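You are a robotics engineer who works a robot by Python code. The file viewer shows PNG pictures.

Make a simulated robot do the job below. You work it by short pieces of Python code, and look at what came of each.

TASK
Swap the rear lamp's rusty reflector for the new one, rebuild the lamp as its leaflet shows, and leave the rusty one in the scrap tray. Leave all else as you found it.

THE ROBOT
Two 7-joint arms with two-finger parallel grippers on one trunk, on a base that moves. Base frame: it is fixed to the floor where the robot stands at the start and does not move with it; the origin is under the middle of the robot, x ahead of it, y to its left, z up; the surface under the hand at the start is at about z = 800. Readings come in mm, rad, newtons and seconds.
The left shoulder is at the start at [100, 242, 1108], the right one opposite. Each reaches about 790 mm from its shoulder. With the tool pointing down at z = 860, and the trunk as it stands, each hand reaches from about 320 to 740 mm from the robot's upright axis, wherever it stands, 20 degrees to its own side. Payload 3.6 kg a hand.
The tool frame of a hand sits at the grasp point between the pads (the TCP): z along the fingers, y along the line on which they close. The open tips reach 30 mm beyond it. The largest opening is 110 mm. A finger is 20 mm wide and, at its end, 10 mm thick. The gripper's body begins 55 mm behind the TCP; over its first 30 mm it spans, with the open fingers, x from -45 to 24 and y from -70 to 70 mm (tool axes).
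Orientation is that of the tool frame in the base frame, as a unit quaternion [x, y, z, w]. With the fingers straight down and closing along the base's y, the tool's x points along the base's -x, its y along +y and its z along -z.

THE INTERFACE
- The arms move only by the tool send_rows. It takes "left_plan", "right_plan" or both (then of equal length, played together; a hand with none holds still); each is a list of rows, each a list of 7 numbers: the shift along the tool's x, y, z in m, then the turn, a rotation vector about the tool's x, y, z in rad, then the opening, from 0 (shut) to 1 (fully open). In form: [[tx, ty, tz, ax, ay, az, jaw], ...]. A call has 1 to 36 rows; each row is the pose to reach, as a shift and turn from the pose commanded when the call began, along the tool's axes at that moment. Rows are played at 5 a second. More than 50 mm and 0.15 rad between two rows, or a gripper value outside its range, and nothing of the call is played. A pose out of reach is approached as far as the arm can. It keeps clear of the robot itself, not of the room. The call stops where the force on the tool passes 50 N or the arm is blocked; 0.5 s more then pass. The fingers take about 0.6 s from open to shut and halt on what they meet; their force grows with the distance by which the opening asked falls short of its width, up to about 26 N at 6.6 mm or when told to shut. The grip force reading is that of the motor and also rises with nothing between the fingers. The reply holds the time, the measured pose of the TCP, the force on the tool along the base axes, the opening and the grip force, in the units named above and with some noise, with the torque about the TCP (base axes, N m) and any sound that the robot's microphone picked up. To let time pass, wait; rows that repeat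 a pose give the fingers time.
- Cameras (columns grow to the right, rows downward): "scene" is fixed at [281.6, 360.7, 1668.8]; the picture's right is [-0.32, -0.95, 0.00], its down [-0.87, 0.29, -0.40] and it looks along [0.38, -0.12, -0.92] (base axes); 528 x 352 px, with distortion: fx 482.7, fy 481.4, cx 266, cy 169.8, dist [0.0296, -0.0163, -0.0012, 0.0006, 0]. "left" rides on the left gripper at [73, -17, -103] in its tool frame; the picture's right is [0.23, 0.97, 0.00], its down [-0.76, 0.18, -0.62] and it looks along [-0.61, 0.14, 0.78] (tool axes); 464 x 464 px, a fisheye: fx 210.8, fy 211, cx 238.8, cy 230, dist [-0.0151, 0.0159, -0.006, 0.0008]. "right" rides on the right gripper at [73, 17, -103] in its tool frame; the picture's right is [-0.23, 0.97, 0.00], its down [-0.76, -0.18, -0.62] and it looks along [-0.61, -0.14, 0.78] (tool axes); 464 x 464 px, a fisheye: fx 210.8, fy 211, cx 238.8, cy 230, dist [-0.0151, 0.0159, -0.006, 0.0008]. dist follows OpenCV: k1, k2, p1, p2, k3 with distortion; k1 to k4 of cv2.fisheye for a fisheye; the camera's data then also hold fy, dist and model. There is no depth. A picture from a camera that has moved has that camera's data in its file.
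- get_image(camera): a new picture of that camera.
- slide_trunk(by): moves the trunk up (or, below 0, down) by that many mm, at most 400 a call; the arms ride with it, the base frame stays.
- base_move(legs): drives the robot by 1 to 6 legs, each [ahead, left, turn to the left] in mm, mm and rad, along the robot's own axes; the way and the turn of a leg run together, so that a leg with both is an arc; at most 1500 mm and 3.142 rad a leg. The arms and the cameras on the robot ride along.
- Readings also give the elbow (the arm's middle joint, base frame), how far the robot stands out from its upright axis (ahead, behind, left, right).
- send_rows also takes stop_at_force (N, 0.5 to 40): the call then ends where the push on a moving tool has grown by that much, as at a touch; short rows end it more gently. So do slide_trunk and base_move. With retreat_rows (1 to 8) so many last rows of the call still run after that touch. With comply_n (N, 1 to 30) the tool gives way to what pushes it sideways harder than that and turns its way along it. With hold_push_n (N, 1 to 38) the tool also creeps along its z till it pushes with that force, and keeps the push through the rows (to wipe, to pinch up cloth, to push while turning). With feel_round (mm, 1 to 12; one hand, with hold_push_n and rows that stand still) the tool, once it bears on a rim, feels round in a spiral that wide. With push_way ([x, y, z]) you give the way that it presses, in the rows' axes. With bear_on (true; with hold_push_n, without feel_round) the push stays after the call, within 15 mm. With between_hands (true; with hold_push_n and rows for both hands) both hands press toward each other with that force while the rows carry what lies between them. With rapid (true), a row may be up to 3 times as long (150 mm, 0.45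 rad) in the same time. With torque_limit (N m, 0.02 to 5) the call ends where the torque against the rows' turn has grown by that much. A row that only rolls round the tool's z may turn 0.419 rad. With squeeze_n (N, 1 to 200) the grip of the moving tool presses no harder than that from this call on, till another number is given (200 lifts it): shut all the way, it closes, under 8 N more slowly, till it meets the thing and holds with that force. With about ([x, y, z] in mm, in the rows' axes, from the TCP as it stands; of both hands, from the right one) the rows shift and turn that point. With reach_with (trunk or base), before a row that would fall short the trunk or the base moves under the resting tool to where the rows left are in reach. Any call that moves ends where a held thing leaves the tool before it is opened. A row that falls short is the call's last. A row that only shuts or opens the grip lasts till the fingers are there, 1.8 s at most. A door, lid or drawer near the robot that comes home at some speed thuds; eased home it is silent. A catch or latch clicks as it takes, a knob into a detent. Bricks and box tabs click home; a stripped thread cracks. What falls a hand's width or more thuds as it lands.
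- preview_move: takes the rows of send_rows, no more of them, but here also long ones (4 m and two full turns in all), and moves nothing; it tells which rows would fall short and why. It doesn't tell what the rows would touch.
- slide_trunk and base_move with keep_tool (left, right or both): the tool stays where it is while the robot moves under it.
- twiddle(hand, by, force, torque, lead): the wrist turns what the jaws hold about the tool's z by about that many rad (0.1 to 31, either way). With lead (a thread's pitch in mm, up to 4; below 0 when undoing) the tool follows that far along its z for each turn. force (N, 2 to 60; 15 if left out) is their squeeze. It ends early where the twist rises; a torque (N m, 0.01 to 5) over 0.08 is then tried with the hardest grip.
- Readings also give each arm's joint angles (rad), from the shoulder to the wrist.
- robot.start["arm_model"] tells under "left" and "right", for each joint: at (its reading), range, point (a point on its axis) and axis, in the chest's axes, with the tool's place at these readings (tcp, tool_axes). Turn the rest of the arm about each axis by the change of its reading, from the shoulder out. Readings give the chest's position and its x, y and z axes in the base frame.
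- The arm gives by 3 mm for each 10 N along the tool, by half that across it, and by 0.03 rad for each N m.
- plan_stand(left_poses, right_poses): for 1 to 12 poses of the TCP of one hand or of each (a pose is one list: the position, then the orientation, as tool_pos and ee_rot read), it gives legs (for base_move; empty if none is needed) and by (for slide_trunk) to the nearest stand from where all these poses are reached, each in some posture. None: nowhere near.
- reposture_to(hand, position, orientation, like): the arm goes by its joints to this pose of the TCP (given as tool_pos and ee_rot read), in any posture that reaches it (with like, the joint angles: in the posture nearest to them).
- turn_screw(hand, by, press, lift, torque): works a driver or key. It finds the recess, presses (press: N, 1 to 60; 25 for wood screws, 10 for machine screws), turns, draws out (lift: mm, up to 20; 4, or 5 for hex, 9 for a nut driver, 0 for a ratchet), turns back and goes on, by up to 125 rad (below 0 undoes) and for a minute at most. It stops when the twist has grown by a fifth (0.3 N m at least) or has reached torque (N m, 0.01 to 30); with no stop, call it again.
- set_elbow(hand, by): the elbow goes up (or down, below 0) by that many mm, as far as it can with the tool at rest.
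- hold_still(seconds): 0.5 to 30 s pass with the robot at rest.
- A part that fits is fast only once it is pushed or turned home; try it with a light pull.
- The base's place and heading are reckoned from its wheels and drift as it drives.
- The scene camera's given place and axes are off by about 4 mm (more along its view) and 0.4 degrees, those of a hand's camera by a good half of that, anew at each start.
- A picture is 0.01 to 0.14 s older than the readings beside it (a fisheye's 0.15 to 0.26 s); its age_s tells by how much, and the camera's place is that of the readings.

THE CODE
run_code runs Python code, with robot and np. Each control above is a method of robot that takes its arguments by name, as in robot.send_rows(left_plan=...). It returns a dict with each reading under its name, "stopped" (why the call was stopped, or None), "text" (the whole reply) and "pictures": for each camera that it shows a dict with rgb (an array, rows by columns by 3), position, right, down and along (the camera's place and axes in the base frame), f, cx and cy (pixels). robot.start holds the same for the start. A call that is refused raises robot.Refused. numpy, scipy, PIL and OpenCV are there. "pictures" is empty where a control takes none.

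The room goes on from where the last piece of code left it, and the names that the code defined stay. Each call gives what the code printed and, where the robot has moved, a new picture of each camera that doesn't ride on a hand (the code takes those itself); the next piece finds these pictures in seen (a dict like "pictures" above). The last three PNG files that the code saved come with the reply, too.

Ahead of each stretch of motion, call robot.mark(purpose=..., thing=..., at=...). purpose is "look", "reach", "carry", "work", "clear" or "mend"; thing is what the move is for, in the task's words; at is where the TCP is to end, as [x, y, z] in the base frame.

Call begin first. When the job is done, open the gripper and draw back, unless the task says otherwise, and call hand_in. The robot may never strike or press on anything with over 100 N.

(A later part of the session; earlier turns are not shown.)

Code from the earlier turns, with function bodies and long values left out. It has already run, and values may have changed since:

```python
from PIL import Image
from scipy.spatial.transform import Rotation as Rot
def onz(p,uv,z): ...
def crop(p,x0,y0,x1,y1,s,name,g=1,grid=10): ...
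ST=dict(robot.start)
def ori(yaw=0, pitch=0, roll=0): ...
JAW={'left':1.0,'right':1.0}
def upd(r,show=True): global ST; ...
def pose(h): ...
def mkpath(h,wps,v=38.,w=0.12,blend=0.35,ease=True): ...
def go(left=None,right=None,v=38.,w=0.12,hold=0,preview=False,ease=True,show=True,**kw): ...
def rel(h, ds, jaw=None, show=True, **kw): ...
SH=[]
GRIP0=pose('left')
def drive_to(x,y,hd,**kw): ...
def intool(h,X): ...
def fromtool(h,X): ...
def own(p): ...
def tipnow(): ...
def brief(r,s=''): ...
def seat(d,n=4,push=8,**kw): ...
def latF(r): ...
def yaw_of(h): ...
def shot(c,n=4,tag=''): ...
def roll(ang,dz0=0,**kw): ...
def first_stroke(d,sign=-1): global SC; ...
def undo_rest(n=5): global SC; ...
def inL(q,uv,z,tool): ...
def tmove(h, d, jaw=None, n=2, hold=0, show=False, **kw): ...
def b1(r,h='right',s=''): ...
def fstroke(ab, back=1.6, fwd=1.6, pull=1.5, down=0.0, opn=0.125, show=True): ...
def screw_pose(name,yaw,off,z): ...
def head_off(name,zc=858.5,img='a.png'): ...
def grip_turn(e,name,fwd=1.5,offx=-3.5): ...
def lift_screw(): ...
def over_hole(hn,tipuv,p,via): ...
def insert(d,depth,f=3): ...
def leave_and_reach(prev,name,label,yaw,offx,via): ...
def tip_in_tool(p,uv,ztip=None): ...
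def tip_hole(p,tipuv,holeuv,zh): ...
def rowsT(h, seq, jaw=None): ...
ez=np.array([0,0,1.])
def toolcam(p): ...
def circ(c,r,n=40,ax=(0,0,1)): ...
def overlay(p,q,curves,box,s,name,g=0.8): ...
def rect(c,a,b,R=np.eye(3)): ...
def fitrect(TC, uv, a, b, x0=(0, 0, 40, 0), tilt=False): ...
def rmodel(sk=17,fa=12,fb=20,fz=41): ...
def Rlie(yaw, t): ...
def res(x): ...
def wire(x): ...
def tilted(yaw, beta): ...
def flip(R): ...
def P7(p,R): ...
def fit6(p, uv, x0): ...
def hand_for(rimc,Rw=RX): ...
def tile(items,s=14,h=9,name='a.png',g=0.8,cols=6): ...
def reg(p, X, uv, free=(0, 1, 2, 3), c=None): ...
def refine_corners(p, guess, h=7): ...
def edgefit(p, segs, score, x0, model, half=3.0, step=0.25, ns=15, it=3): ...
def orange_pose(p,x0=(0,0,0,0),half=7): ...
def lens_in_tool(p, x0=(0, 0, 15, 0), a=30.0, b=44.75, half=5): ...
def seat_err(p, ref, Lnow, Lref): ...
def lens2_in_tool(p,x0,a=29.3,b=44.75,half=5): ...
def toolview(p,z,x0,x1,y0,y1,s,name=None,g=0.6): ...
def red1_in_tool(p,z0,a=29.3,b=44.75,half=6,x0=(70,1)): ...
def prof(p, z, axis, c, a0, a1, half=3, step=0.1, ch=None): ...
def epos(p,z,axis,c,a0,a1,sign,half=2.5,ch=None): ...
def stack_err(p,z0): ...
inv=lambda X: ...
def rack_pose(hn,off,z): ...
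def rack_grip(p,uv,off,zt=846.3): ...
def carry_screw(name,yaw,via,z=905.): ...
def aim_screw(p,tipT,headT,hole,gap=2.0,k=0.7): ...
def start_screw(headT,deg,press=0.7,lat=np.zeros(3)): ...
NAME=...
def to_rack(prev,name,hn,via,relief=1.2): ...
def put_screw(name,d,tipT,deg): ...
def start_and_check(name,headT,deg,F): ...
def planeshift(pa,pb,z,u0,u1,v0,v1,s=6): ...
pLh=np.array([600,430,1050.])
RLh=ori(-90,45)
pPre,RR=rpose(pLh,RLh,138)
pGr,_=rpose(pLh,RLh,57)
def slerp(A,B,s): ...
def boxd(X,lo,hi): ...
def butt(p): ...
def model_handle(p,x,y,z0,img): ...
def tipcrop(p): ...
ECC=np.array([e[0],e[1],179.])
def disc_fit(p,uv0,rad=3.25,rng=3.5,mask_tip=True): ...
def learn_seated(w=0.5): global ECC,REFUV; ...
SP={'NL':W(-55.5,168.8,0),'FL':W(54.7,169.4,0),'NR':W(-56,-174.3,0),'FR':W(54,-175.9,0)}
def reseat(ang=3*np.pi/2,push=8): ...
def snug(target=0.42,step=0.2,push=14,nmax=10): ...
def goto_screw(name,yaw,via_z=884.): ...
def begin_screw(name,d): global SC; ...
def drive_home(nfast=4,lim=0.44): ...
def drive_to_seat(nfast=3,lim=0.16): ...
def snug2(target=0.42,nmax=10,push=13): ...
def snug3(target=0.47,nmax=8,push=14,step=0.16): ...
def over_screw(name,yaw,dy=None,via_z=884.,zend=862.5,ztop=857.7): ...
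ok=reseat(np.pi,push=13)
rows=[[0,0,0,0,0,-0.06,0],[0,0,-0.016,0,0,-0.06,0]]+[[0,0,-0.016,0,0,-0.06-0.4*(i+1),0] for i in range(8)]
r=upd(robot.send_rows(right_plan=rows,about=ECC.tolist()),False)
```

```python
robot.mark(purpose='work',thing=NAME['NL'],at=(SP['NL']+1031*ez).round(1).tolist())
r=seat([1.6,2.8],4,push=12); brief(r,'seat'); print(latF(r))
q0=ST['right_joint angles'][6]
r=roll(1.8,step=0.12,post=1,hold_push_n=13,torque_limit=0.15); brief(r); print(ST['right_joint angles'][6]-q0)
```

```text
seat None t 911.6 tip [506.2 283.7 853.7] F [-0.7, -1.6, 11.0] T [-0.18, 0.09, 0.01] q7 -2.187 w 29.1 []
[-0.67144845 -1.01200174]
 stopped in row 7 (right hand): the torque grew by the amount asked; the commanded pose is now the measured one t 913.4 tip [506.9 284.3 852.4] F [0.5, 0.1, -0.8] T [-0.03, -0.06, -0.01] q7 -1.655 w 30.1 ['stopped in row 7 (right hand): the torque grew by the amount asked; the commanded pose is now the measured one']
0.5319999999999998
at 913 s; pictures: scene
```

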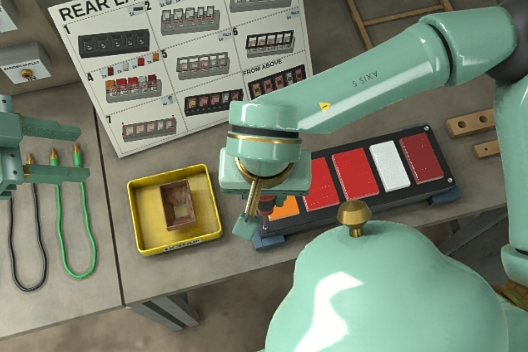

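```python
print(pLh,RLh,pGr,RR,pPre,GRIP0 if 'GRIP0' in globals() else None)
print(pose('left'),pose('right'),JAW,ST['left_joint angles'],ST['right_joint angles'])
```

```text
[ 600.  430. 1050.] [[-1.57009246e-16  1.00000000e+00  1.57009246e-16]
 [ 7.07106781e-01  2.22044605e-16 -7.07106781e-01]
 [-7.07106781e-01  0.00000000e+00 -7.07106781e-01]] [ 600.          375.19922446 1075.80939751] [[-1.00000000e+00 -1.57009246e-16 -1.57009246e-16]
 [-2.22044605e-16  7.07106781e-01  7.07106781e-01]
 [ 0.00000000e+00  7.07106781e-01 -7.07106781e-01]] [ 600.          317.92357518 1133.08504679] (array([762.5,  11.4, 832.9]), array([[-0.9972443 , -0.01813721,  0.07193646],
       [-0.01784903,  0.99982989,  0.00464687],
       [-0.0720085 ,  0.00335007, -0.99739839]]))
(array([ 600. ,  519.5, 1130.2]), array([[ 2.07273903e-03,  9.99994996e-01, -2.39000521e-03],
       [ 7.07069231e-01, -3.15564759e-03, -7.07137288e-01],
       [-7.07141292e-01, -2.24188094e-04, -7.07072234e-01]])) (array([ 503.7,  286. , 1031.4]), array([[-0.93878483,  0.34446473,  0.00520551],
       [ 0.34444075,  0.93879482, -0.0049857 ],
       [-0.0066043 , -0.00288751, -0.99997402]])) {'left': 0.45000000000000007, 'right': 0.0} [1.529, 0.99, -0.621, 1.766, 2.845, -2.108, 0.105] [2.295, 0.208, -1.646, 1.929, -1.644, 1.735, -1.655]
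at 913 s; pictures: none, as the robot has not moved
```

```python
robot.mark(purpose='carry',thing='screwdriver',at=[600,375,1076])
p0,R0=pose('right'); pl,Rl=pose('left')
r=go(right=[(p0+[0,0,28],R0,0.0,20),(pGr,RR,0.0)],left=[(pLh-50*RLh[:,2],RLh,0.45)],v=34,w=0.12,show=False); brief(r)
print(pose('left')[0],pose('right')[0],ST['right_joint angles'],ST['right_elbow'])
pl_=shot('left',3); pr_=shot('right',3)
# expected driver axis, from the right hand's reckoning
a0=fromtool('right',[ECC[0]*0.3,ECC[1]*0.3,0]); a1=tipnow()
print('axis in left tool',intool('left',a0),intool('left',a1))
o=overlay(pl_,own(pl_),[np.linspace(a0,a1,20)],(60,20,420,380),3,'a.png')
Image.fromarray(pr_['rgb']).resize((928,928),Image.LANCZOS).save('b.png')
```

```text
None t 916.1 tip [604.2 503.  949.3] F [0.5, -0.9, -0.5] T [-0.06, 0.01, 0.02] q7 -2.061 w 30.1 []
[ 600.7  464.8 1085.1] [ 602.   376.6 1076. ] [1.925, 0.304, -1.372, 1.705, -1.627, 1.187, -2.061] [530.3, -31.3, 1144.0]
axis in left tool [-55.82964219  -0.8832194   69.11781075] [123.17043194   0.76748069  69.36549318]
at 917 s; pictures: scene, a.png, b.png
```

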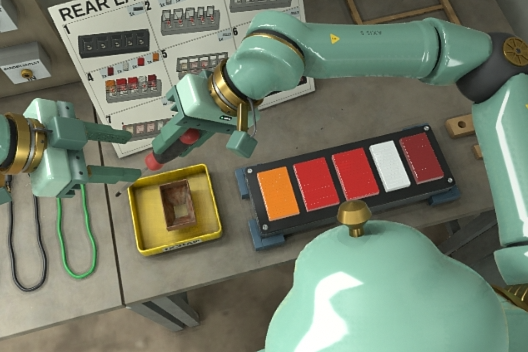

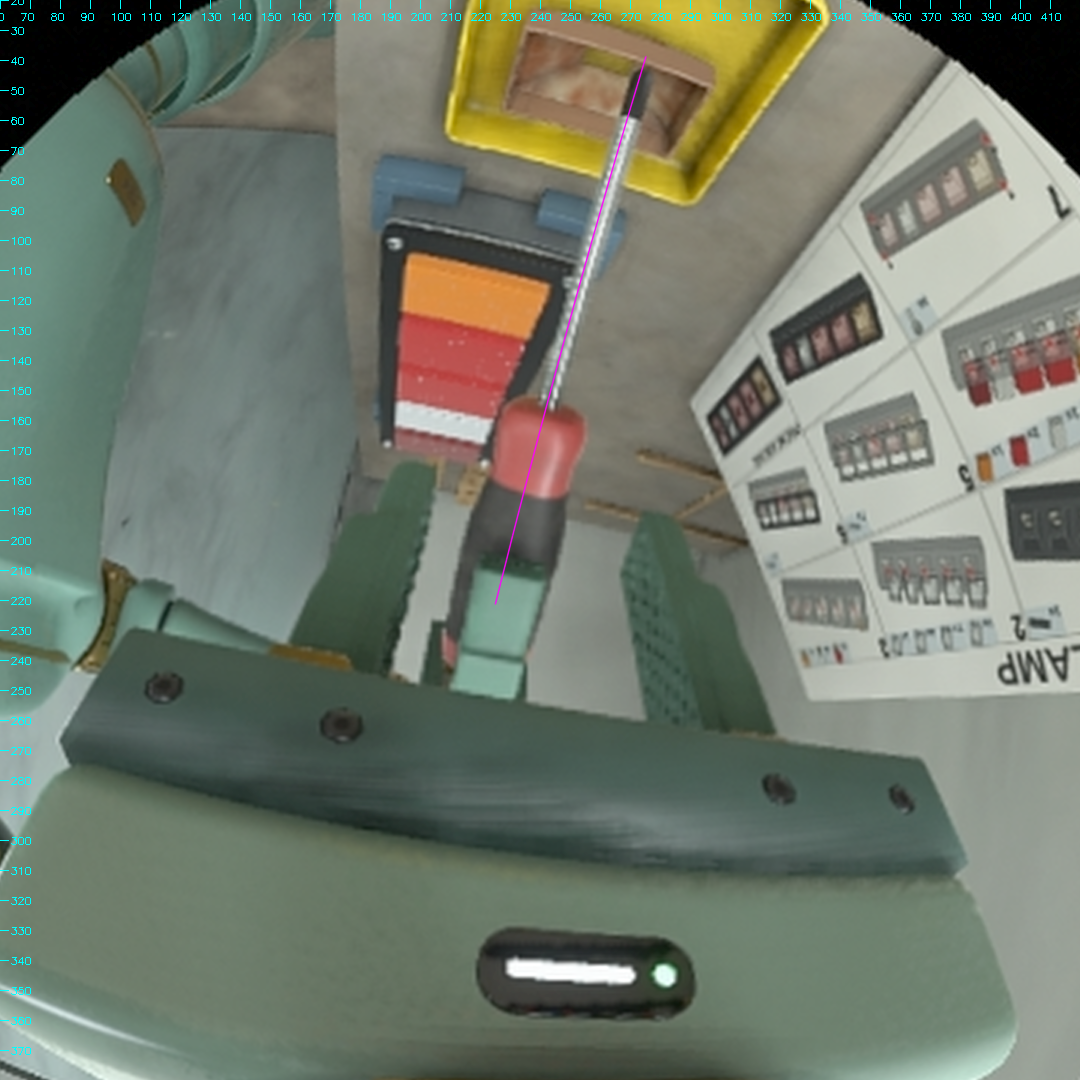

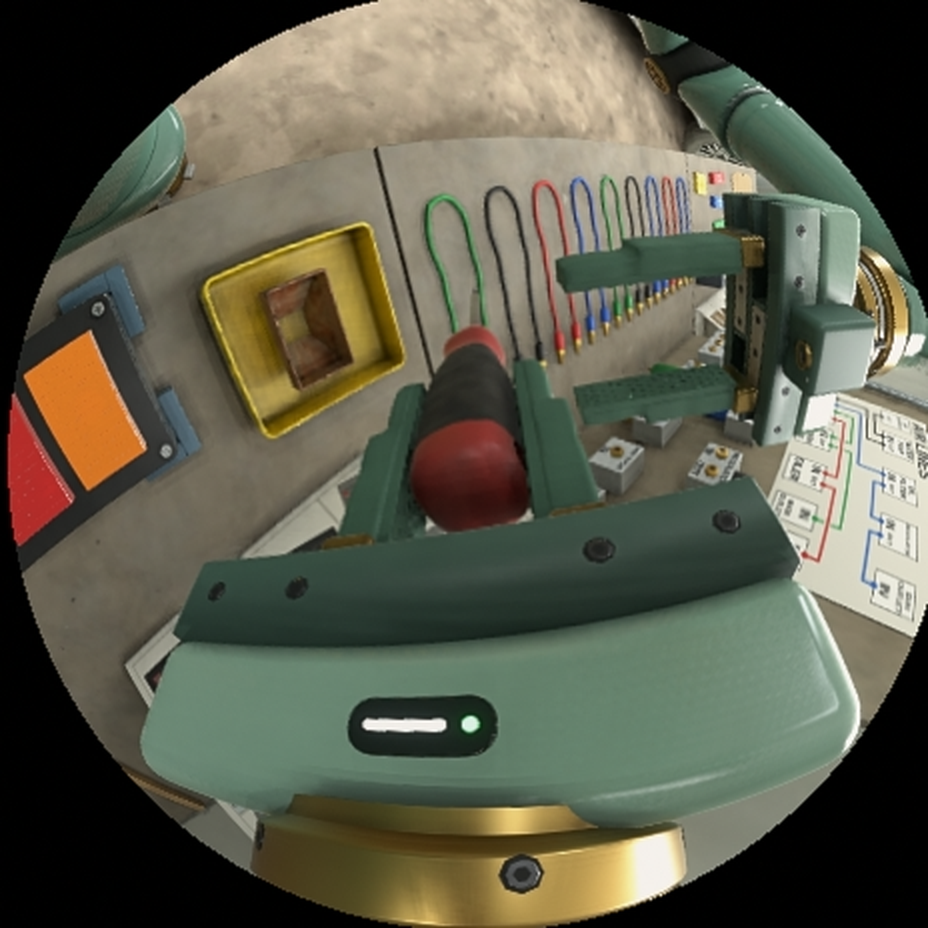

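```python
pl,Rl=pose('left'); tgt=pl+Rl@np.array([1.5,0.6,49.0])
robot.mark(purpose='reach',thing='screwdriver',at=tgt.round(1).tolist())
r=go(left=[(tgt,RLh,0.42)],v=18,show=False)
print(r['stopped'],r['left_contact_force'],r['right_contact_force'],intool('left',tipnow()),intool('left',fromtool('right',[0,0,57])))
r=upd(robot.send_rows(left_plan=[[0,0,0,0,0,0,0.0]]*2,squeeze_n=200),False); JAW['left']=0.0
print(r['stopped'],r['left_gripper_width'],r['left_gripper_force'],r['left_contact_force'],r['right_contact_force'],r['right_gripper_width'])
pl_=shot('left',3); pr_=shot('right',3)
a=crop(pl_,140,20,360,300,3,None); b=crop(pr_,140,80,360,360,3,None); Image.fromarray(np.hstack([a,b])).save('a.png')
```

```text
None [-0.1, 0.1, 0.1] [-0.9, 0.1, -0.4] [120.79344646   1.35147933  19.91958414] [-1.20392387 -1.13691373 19.48401333]
None 26.9 25.7 [-0.6, -0.3, 0.2] [1.1, 0.2, -0.9] 30.1
at 919 s; pictures: scene, a.png
```

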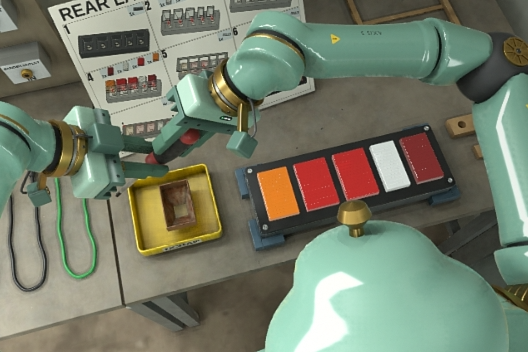

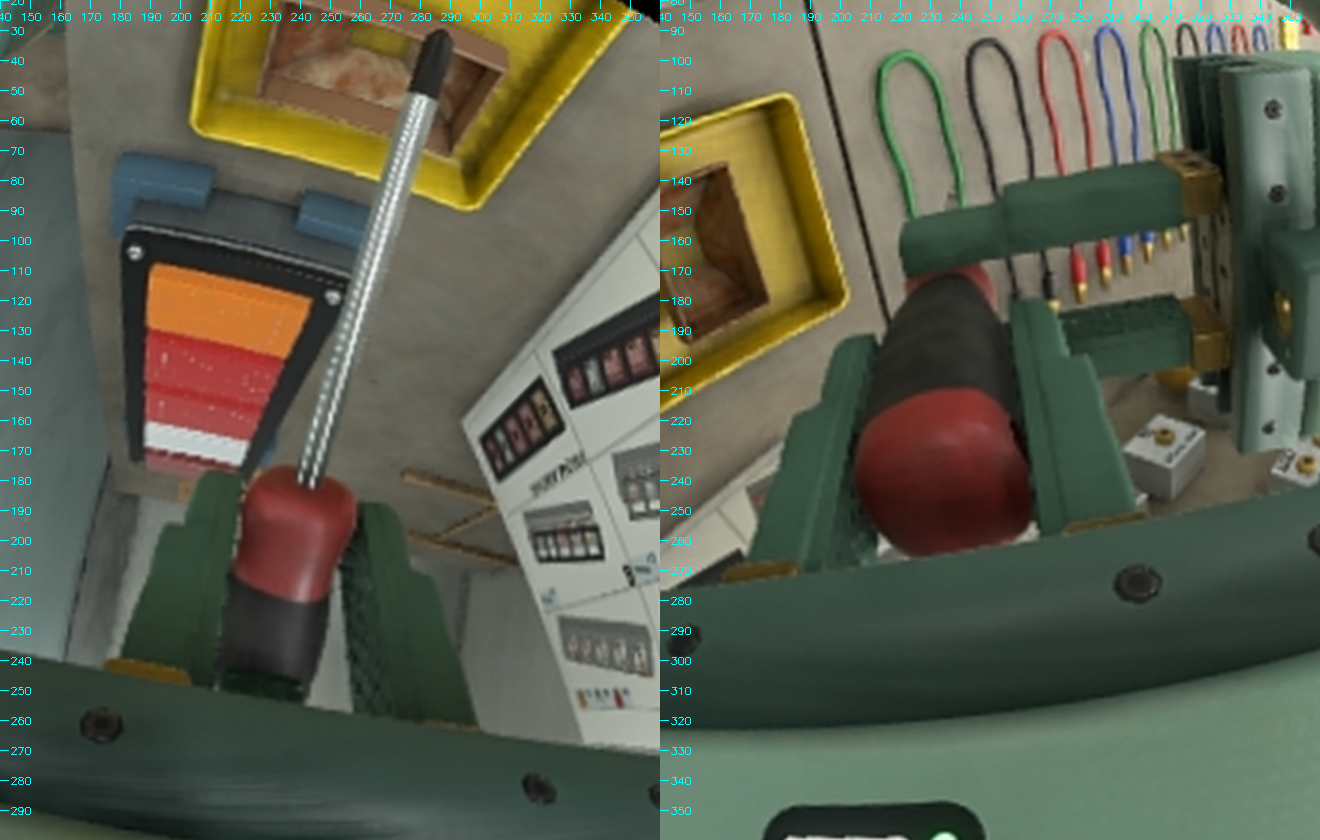

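```python
print(robot.start['right_tool_pos'],robot.start['right_elbow'],robot.start['left_tool_pos'],robot.start['stands out'],robot.start['right_ee_rot'])
print(SH[0].keys())
last=None
for i,p in enumerate(SH):
    if p['stand']!=last: print('--- stand',p['stand'],i); last=p['stand']
    if p['stand'] in (3,4,5) or (p['stand']==6 and i<len(SH) and i< [k for k,q in enumerate(SH) if q['stand']==6][0]+4):
        print(i,p.get('cam'),p.get('tag'),p['stand'],np.round(p['tool'][0]) if p.get('tool') is not None else None)
print(ST['stands out'],ST['chest position'],ST['trunk travel left (down, up)'])
```

```text
[453.4, -10.8, 980.8] [403.0, -295.4, 1174.5] [474.2, 335.5, 993.0] [527.0, 276.0, 584.0, 348.0] [0.001, 1.0, 0.0, 0.0]
dict_keys(['position', 'right', 'down', 'along', 'f', 'cx', 'cy', 'fy', 'dist', 'model', 'age_s', 'rgb', 'cam', 'i', 'tag', 'stand', 'R0'])
--- stand 0 0
--- stand 1 3
--- stand 2 12
--- stand 3 90
90 right  3 [ 526. -296.  874.]
91 right  3 [ 524. -294.  863.]
92 right  3 [ 524. -294.  849.]
93 right  3 [ 526. -293.  852.]
94 right  3 [617. 278. 901.]
95 right  3 [616. 283. 907.]
96 right  3 [ 528. -254.  869.]
97 right  3 [ 527. -254.  846.]
98 right  3 [592. -68. 901.]
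99 right  3 [598. -65. 905.]
100 right  3 [ 528. -222.  871.]
101 right  3 [ 531. -220.  856.]
102 right  3 [ 529. -221.  847.]
103 right  3 [479. -57. 899.]
104 right  3 [484. -61. 907.]
105 right  3 [ 531. -185.  863.]
106 right  3 [ 532. -184.  846.]
107 scene  3 None
108 right  3 [548. 107. 904.]
109 right  3 [549. 107. 884.]
110 left  3 [591. 562. 984.]
111 right  3 [548. 107. 893.]
112 left  3 [591. 562. 984.]
113 right  3 [548. 107. 926.]
114 left  3 [591. 562. 984.]
115 scene  3 None
116 right  3 [686.  47. 881.]
117 scene  3 None
118 left  3 [591. 562. 984.]
119 right  3 [685.  50. 863.]
120 scene  3 None
121 scene  3 None
122 right  3 [685.  50. 863.]
123 left  3 [591. 562. 984.]
124 scene  3 None
125 right  3 [689.  49. 845.]
126 right  3 [688.  49. 845.]
127 right  3 [553. 174. 904.]
128 right  3 [552. 176. 879.]
129 right  3 [552. 174. 896.]
130 scene  3 None
131 right  3 [707. 303. 849.]
132 right  3 [707. 302. 837.]
133 left  3 [591. 562. 984.]
134 right  3 [552. 174. 891.]
135 right  3 [555. 176. 865.]
136 right  3 [555. 176. 871.]
137 right  3 [ 594. -157.  890.]
138 scene  3 None
139 right  3 [ 593. -156.  858.]
140 scene  3 None
141 right  3 [554. 176. 892.]
142 right  3 [553. 175. 873.]
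143 right  3 [554. 175. 884.]
144 scene  3 None
145 right  3 [599. 421. 871.]
146 scene  3 None
147 right  3 [ 760. -157.  889.]
148 scene  3 None
149 right  3 [706. -72. 947.]
150 scene  3 None
151 left  3 [ 591.  588. 1050.]
152 right  3 [ 781. -234.  881.]
153 scene  3 None
154 right  3 [ 777. -216.  853.]
155 right  3 [ 776. -215.  887.]
--- stand 4 156
156 right  4 [551. 189. 921.]
157 scene  4 None
158 right  4 [554. 187. 892.]
159 scene  4 None
160 right  4 [552. 188. 877.]
161 scene  4 None
162 right  4 [554. 189. 870.]
163 scene  4 None
164 right  4 [553. 173. 891.]
165 scene  4 None
166 right  4 [553. 174. 881.]
167 right  4 [ 595. -158.  883.]
168 scene  4 None
169 right  4 [554. 176. 891.]
170 right  4 [553. 172. 879.]
171 right  4 [551. 172. 865.]
172 right  4 [552. 173. 865.]
173 right  4 [706. 299. 860.]
174 scene  4 None
175 right  4 [552. 174. 898.]
176 right  4 [551. 172. 892.]
177 right  4 [553. 170. 878.]
178 right  4 [553. 171. 877.]
179 right  4 [688.  48. 861.]
180 scene  4 None
181 right  4 [547. 106. 915.]
182 scene  4 None
183 right  4 [547. 104. 911.]
184 scene  4 None
185 right  4 [548. 104. 910.]
186 right  4 [547. 103. 903.]
187 scene  4 None
188 right  4 [547. 104. 894.]
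189 scene  4 None
190 right  4 [547. 104. 895.]
191 scene  4 None
192 right  4 [548. 103. 884.]
193 scene  4 None
194 right  4 [ 529. -185.  862.]
195 scene  4 None
196 right  4 [481. -62. 905.]
197 right  4 [483. -62. 903.]
198 right  4 [482. -62. 885.]
199 right  4 [480. -59. 886.]
200 right  4 [ 525. -256.  863.]
201 right  4 [616. 284. 913.]
202 right  4 [616. 281. 902.]
203 right  4 [615. 281. 883.]
204 right  4 [620. 276. 884.]
205 right  4 [ 530. -223.  863.]
206 right  4 [595. -67. 916.]
207 right  4 [594. -69. 902.]
208 right  4 [595. -69. 885.]
209 right  4 [590. -71. 886.]
210 right  4 [ 523. -297.  861.]
211 right  4 [505. 287. 916.]
212 right  4 [501. 284. 902.]
213 right  4 [501. 284. 885.]
214 right  4 [505. 286. 886.]
215 right  4 [ 599.  319. 1133.]
216 left  4 [ 600.  428. 1050.]
217 scene  4 None
218 right  4 [ 601.  374. 1074.]
219 left  4 [ 600.  428. 1050.]
220 right  4 [ 601.  374. 1073.]
221 scene  4 None
222 right  4 [ 504.  283. 1043.]
223 right  4 [ 591.  -66. 1040.]
224 right  4 [ 592.  -64. 1030.]
225 right  4 [ 480.  -61. 1041.]
226 right  4 [ 485.  -59. 1031.]
227 right  4 [ 611.  276. 1041.]
228 right  4 [ 502.  280. 1038.]
229 left  4 [ 601.  464. 1085.]
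230 right  4 [ 600.  376. 1076.]
231 left  4 [ 602.  431. 1051.]
232 right  4 [ 599.  376. 1076.]
[531.0, 301.0, 540.0, 369.0] [209.9, 277.4, 1104.9] [-219.0, 544.0]
at 919 s; pictures: none, as the robot has not moved
```

```python
for i,p in enumerate(SH[:16]): print(i,p['cam'],p['stand'],np.round(p['tool'][0]) if p.get('tool') is not None else None)
sc=[p for p in SH[:14] if p['cam']=='scene']
ims=[p['rgb'] for p in sc[:4]]
while len(ims)<4: ims.append(ims[0]*0)
Image.fromarray(np.vstack([np.hstack(ims[:2]),np.hstack(ims[2:])])).save('a.png')
lf=[p for p in SH[:12] if p['cam']!='scene'][:6]
while len(lf)<6: lf.append(lf[0])
Image.fromarray(np.vstack([np.hstack([p['rgb'] for p in lf[:3]]),np.hstack([p['rgb'] for p in lf[3:]])])).save('b.png')
```

```text
0 scene 0 None
1 left 0 [474. 335. 993.]
2 right 0 [453. -11. 981.]
3 left 1 [730. 284. 993.]
4 right 1 [565. -20. 981.]
5 scene 1 None
6 left 1 [730. 284. 993.]
7 right 1 [565. -20. 981.]
8 left 1 [756.  13. 886.]
9 left 1 [761.  12. 833.]
10 left 1 [ 693.  220. 1041.]
11 right 1 [565. -19. 981.]
12 left 2 [ 599.  511. 1040.]
13 right 2 [583. 240. 981.]
14 scene 2 None
15 left 2 [ 599.  399. 1049.]
at 919 s; pictures: a.png, b.png
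```

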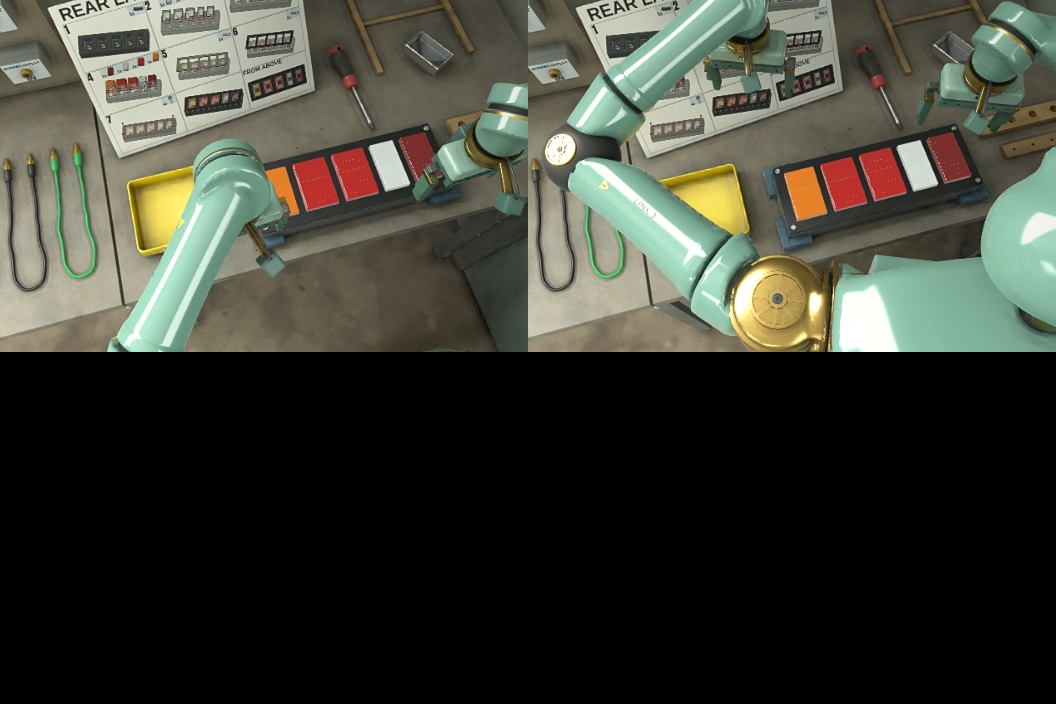

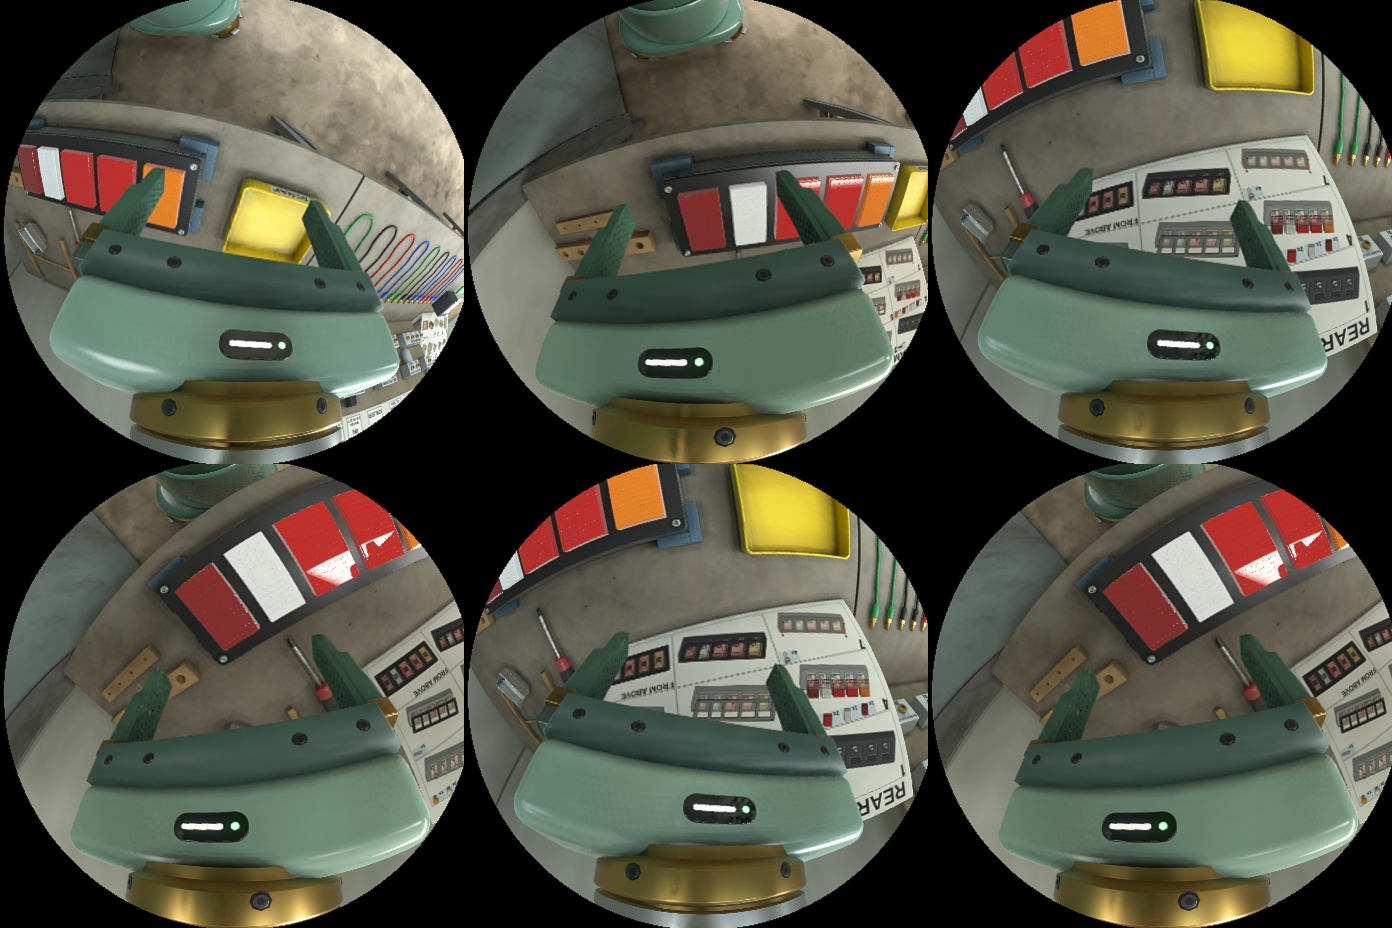

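```python
robot.mark(purpose='clear',thing='screwdriver',at=[570,255,1020])
r=upd(robot.send_rows(right_plan=[[0,0,0,0,0,0,0.5]]),False); JAW['right']=0.5
print(r['left_gripper_width'],r['left_contact_force'],r['right_gripper_width'])
pr,Rr=pose('right'); pl,Rl=pose('left')
r=go(right=[(pr-85*Rr[:,2],Rr,0.5)],v=30,ease=False,show=False); print(r['stopped'],r['left_gripper_width'],r['right_contact_force'])
robot.mark(purpose='carry',thing='screwdriver',at=[605,518,1040])
L1=[(np.array([605,518,1040.]),ori(26,4),0.0)]; R1=[(np.array([585,275,1110.]),ori(0,-20) if False else slerp(Rr,ori(0),0.5),0.6),(np.array([570,255,1020.]),ori(0),0.7)]
go(left=L1,right=R1,preview=True)
print(np.round(ori(26,4),2), np.round(slerp(Rr,ori(0),0.5),2))
```

```text
26.9 [0.4, 0.0, 0.5] 55.3
None 26.9 [0.7, 0.2, -0.1]
20 rows; every row is in reach
[[-0.9  -0.44  0.06]
 [-0.44  0.9   0.03]
 [-0.07  0.   -1.  ]] [[-1.    0.    0.  ]
 [ 0.    0.92  0.38]
 [ 0.    0.38 -0.92]]
at 921 s; pictures: scene
```

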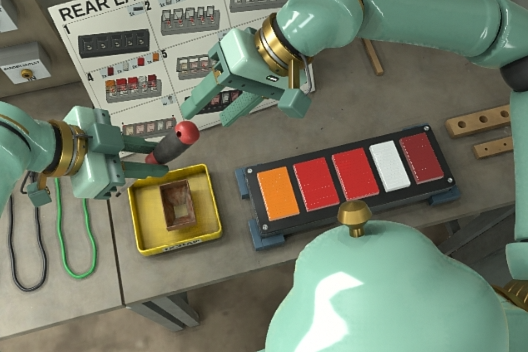

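```python
fl=mkpath('left',L1)[0]; fr=mkpath('right',R1)[0]
def cloud_hand(sgn):
    P=[[x,y,z] for x in(-45,-10,24) for y in(-70,-35,0,35,70) for z in(-55,-85,-130)]+[[0,y,z] for y in(-48,48) for z in(30,0,-30)]+[[73,sgn*17,-103],[95,sgn*17,-103]]
    return np.array(P,float)
CL=np.vstack([cloud_hand(-1),[[x,0,20] for x in range(-88,123,15)]]); CR=cloud_hand(1)
m=[]
for s in np.linspace(0,1,21):
    a=fl(s); b=fr(s); A=a[0]+CL@a[1].T; B=b[0]+CR@b[1].T
    m.append(np.linalg.norm(A[:,None]-B[None],axis=2).min())
print(np.round(m))
if min(m)>40:
    r=go(left=L1,right=R1,show=False); print(r['stopped'],r['left_gripper_width'],r['left_tool_pos'],r['right_tool_pos'],r['left_elbow'],r['right_elbow'],r['left_joint angles'],r['stands out'])
    e=np.array(r['right_elbow'][:2])-np.array(ST['robot x, y, heading'][:2]); print('elbow after drive',np.array([158,178])+Rot.from_euler('z',-25,degrees=True).apply([*e,0])[:2])
```

```text
[ 52.  51.  52.  55.  61.  70.  78.  78.  80.  84.  91. 101. 110. 108.
 110. 114. 111. 112. 116. 118. 117.]
None 26.9 [605.1, 517.1, 1040.7] [568.8, 255.4, 1019.8] [435.4, 745.0, 1163.8] [509.2, -25.9, 1227.7] [2.059, 0.913, -1.473, 1.958, 2.564, -2.232, 2.321] [520.0, 301.0, 537.0, 359.0]
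elbow after drive [ 377.41334605 -259.85134872]
at 925 s; pictures: scene
```

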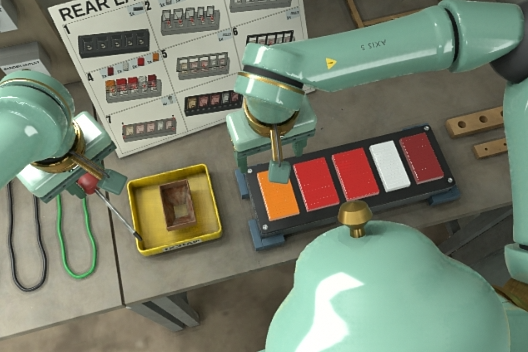

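```python
robot.mark(purpose='carry',thing='screwdriver',at=[694,193,1040])
r=drive_to(157.9,178.3,np.degrees(-0.433))
print(r['stopped'],r['left_tool_pos'],r['right_tool_pos'],r['right_elbow'],yaw_of('left'))
L2=[(np.array([738,45,1005.]),ori(1,4),0.0),(np.array([759,12,930.]),ori(1,4),0.0),(np.array([760,12,862.]),ori(1,4),0.0,22)]
go(left=L2,preview=True)
pl_=shot('left',3); pr_=shot('right',3)
Image.fromarray(np.hstack([pl_['rgb'],pr_['rgb']])).resize((1392,696),Image.LANCZOS).save('a.png')
```

```text
stopped: None t 927.3
  left [692.0, 192.3, 1040.2] F [0.7, -0.2, 0.9] T [0.0, -0.01, -0.02] w 26.9 25.9 q [2.06, 0.91, -1.47, 1.96, 2.56, -2.23, 2.32] elb [635.8, 471.3, 1160.0]
  right [550.5, -31.0, 1020.7] F [0.5, -1.7, -0.1] T [0.04, 0.0, 0.02] w 77.2 0.0 q [2.23, 0.29, -1.71, 1.8, -1.71, 1.77, -2.24] elb [374.5, -262.3, 1228.2]
[159.6, 178.9, -0.434]
None [692.0, 192.3, 1040.2] [550.5, -31.0, 1020.7] [374.5, -262.3, 1228.2] 1.1485155514891292
12 rows; every row is in reach
at 928 s; pictures: scene, a.png
```

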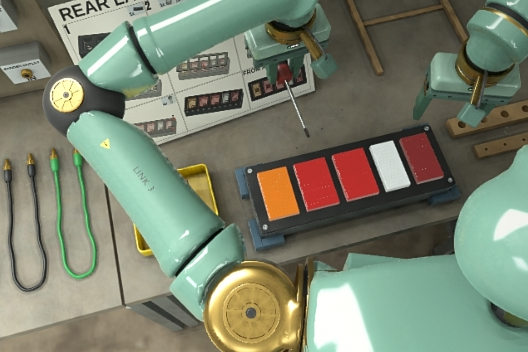

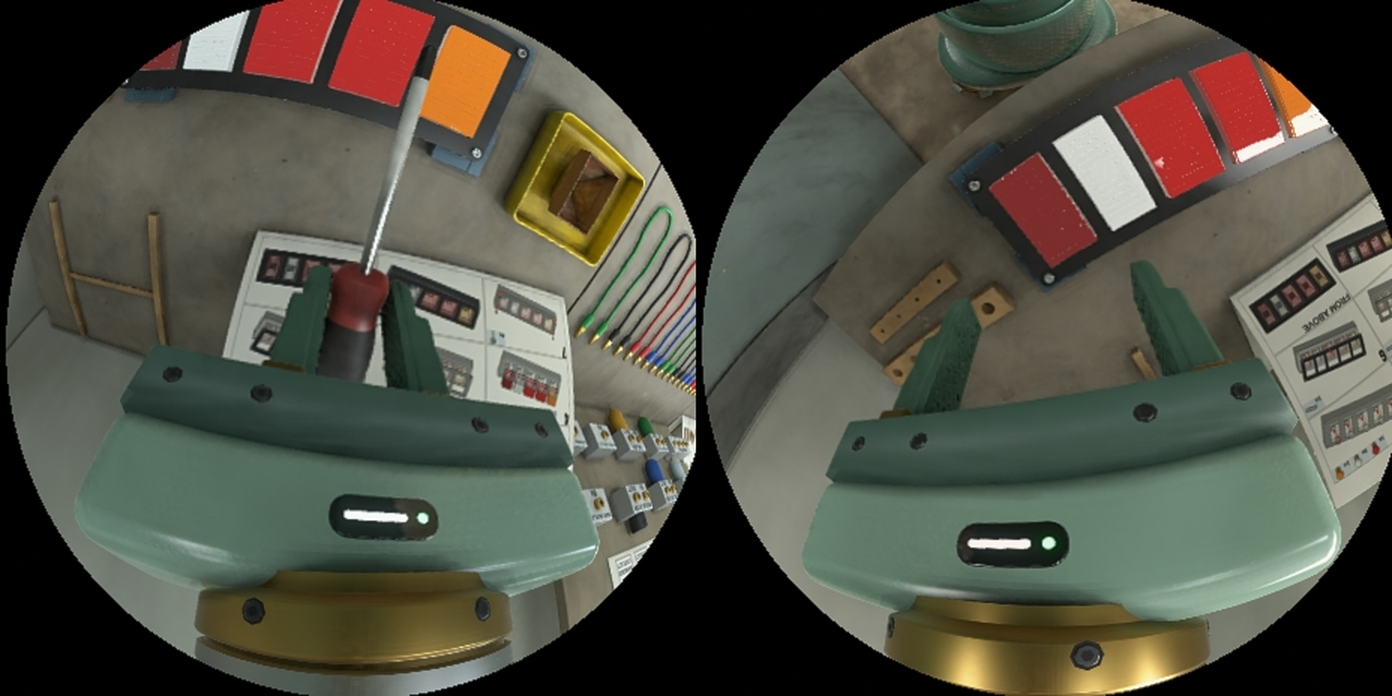

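```python
for nm,p,uv in [('FL',pl_,(477/1.5,153/1.5)),('NL',pl_,(522/1.5,53/1.5)),('FR',pr_,((1048-696)/1.5,279/1.5)),('NR',pr_,((974-696)/1.5,186/1.5))]:
    print(nm,(onz(own(p),np.array(uv)-0.17,855.)-SP[nm])[:2].round(1))
robot.mark(purpose='carry',thing='screwdriver',at=[762,12,833])
r=go(left=L2,show=False); print(r['stopped'],r['left_tool_pos'],r['left_contact_force'],r['left_gripper_width'])
pl_=shot('left',3); pr_=shot('right',3); ps=shot('scene',3)
Image.fromarray(np.hstack([pl_['rgb'],SH[8]['rgb'],SH[9]['rgb']])).save('a.png')
Image.fromarray(pr_['rgb']).resize((928,928),Image.LANCZOS).save('b.png')
print(fromtool('left',[119,1,20]),fromtool('left',[-85,-1,19]))
```

```text
FL [0.6 4.7]
NL [-0.1  4.9]
FR [ 2.1 -0.3]
NR [ 2.  -1.2]
None [758.8, 11.2, 861.0] [-0.3, 0.4, 0.6] 26.9
[642.19683311  11.843949   832.88315918] [845.62233769  13.4740632  848.2586857 ]
at 931 s; pictures: scene, a.png, b.png
```

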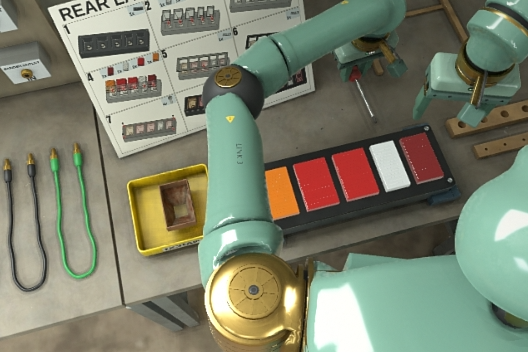

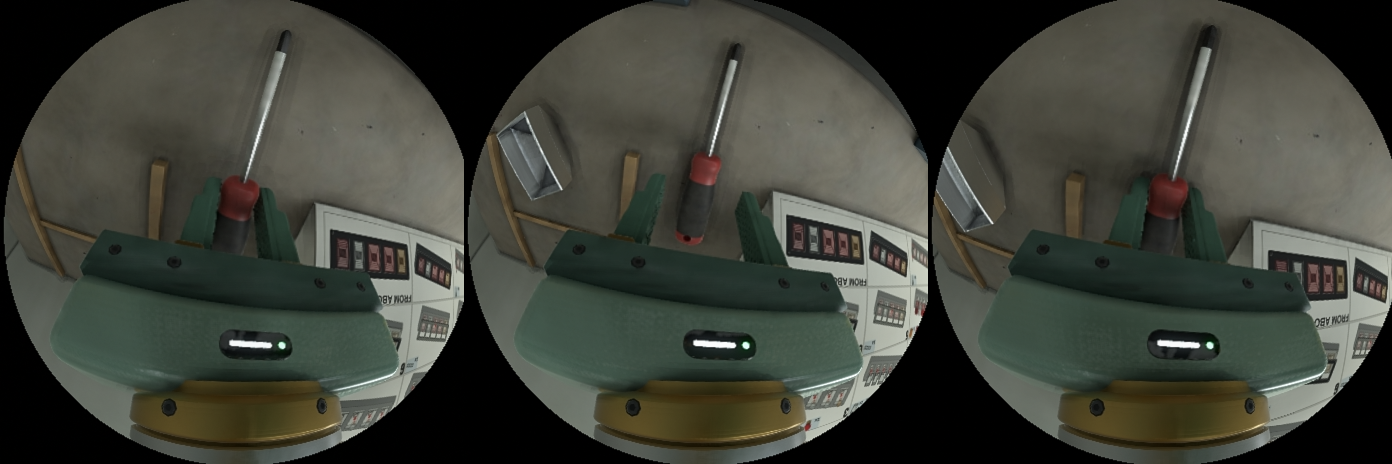

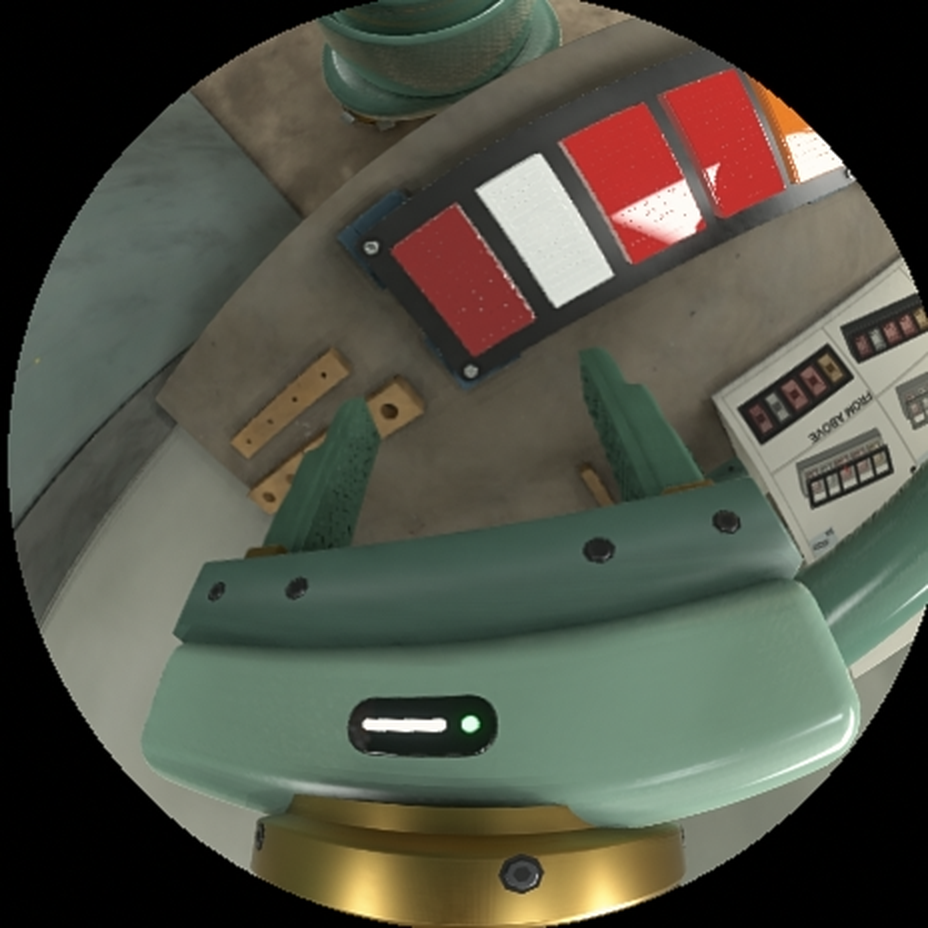

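```python
r=rel('left',[[1.5,1.0,-14],[2.5,1.5,-21]],show=False)
r=rel('left',[[0,0,-2.5*(i+1)] for i in range(5)],stop_at_force=3,show=False)
print(r['stopped'],r['left_tool_pos'],r['left_contact_force'],r['left_ft_torque'],r['left_gripper_width'])
pl_=shot('left',3)
Image.fromarray(np.hstack([crop(pl_,140,10,360,290,3,None),crop(SH[9],140,10,360,290,3,None)])).save('a.png')
```

```text
stopped in row 5 (left hand): the force on the tool changed by as much as was asked; the commanded pose now lies on the row's line, as far along as the tool got [761.5, 14.5, 833.9] [-0.7, 0.8, 0.8] [-0.01, 0.03, -0.04] 26.9
at 934 s; pictures: scene, a.png
```

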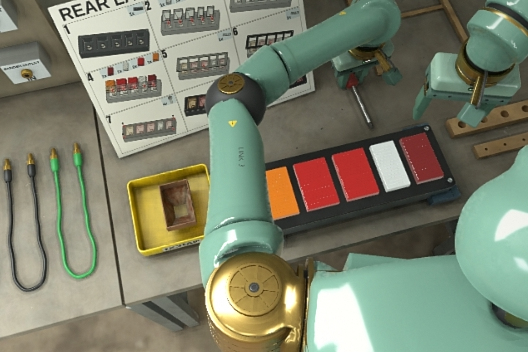

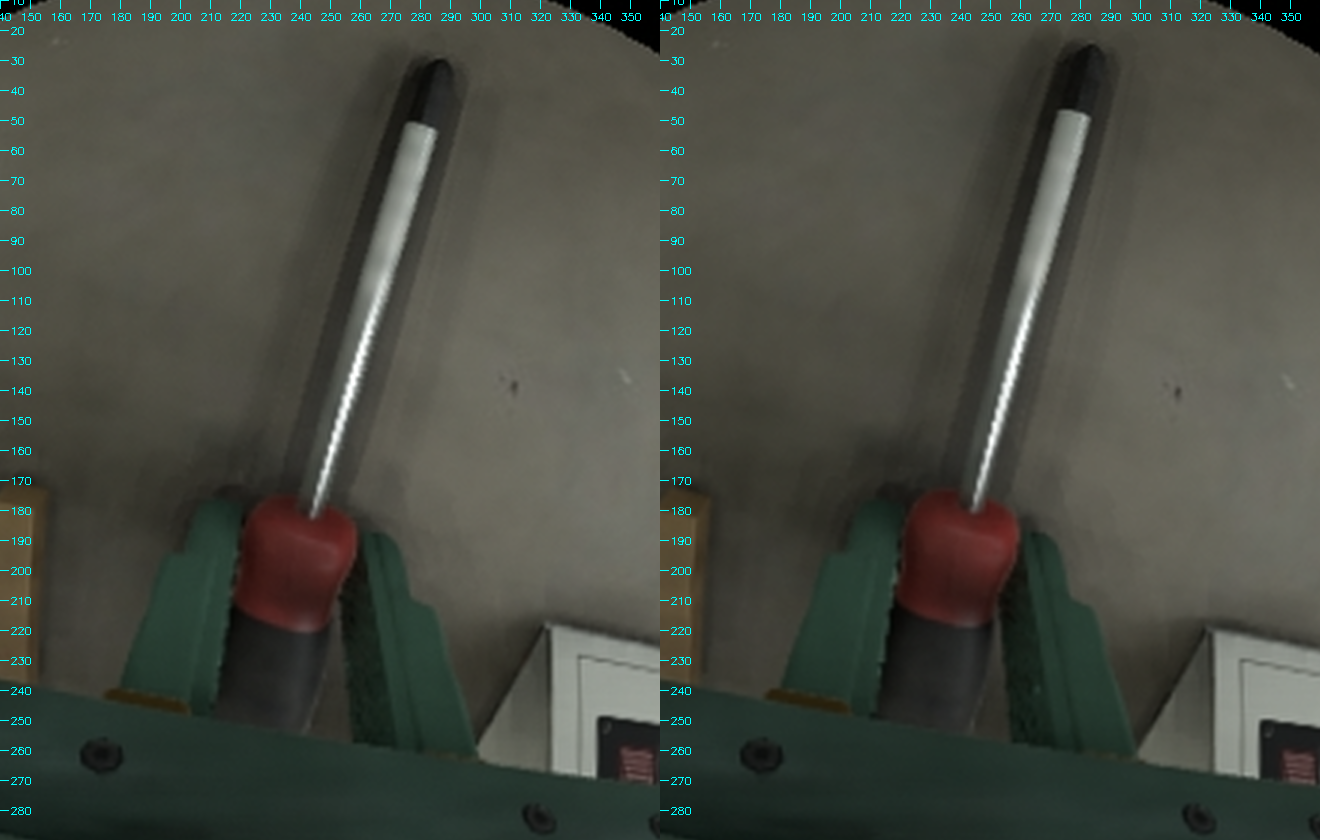

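```python
robot.mark(purpose='clear',thing='screwdriver',at=[670,200,1050])
r=upd(robot.send_rows(left_plan=[[0,0,0,0,0,0,j] for j in (0.27,0.36,0.48)]),False); JAW['left']=0.48
print(r['left_gripper_width'],r['left_contact_force'],[l for l in r['text'].split('\n') if 'heard' in l])
pl,Rl=pose('left')
r=go(left=[(pl+[-2,0,60],Rl,0.5,26),(np.array([735,35,1000.]),ori(1,2),0.8),(np.array([670,200,1050.]),ori(0,0),1.0)],show=False)
print(r['stopped'],r['left_tool_pos'],r['left_contact_force'],[l for l in r['text'].split('\n') if 'heard' in l])
pl_=shot('left',4); pr_=shot('right',4); ps=shot('scene',4)
Image.fromarray(np.hstack([pl_['rgb'],pr_['rgb']])).resize((1856,928),Image.LANCZOS).save('a.png')
Image.fromarray(np.vstack([np.array(Image.fromarray(x['rgb']).resize((1056,704),Image.LANCZOS)) for x in (SH[5],ps)])).save('b.png')
```

```text
52.9 [0.4, -0.5, -0.1] []
None [669.7, 199.8, 1049.1] [-0.2, 0.3, 0.2] []
at 938 s; pictures: scene, a.png, b.png
```

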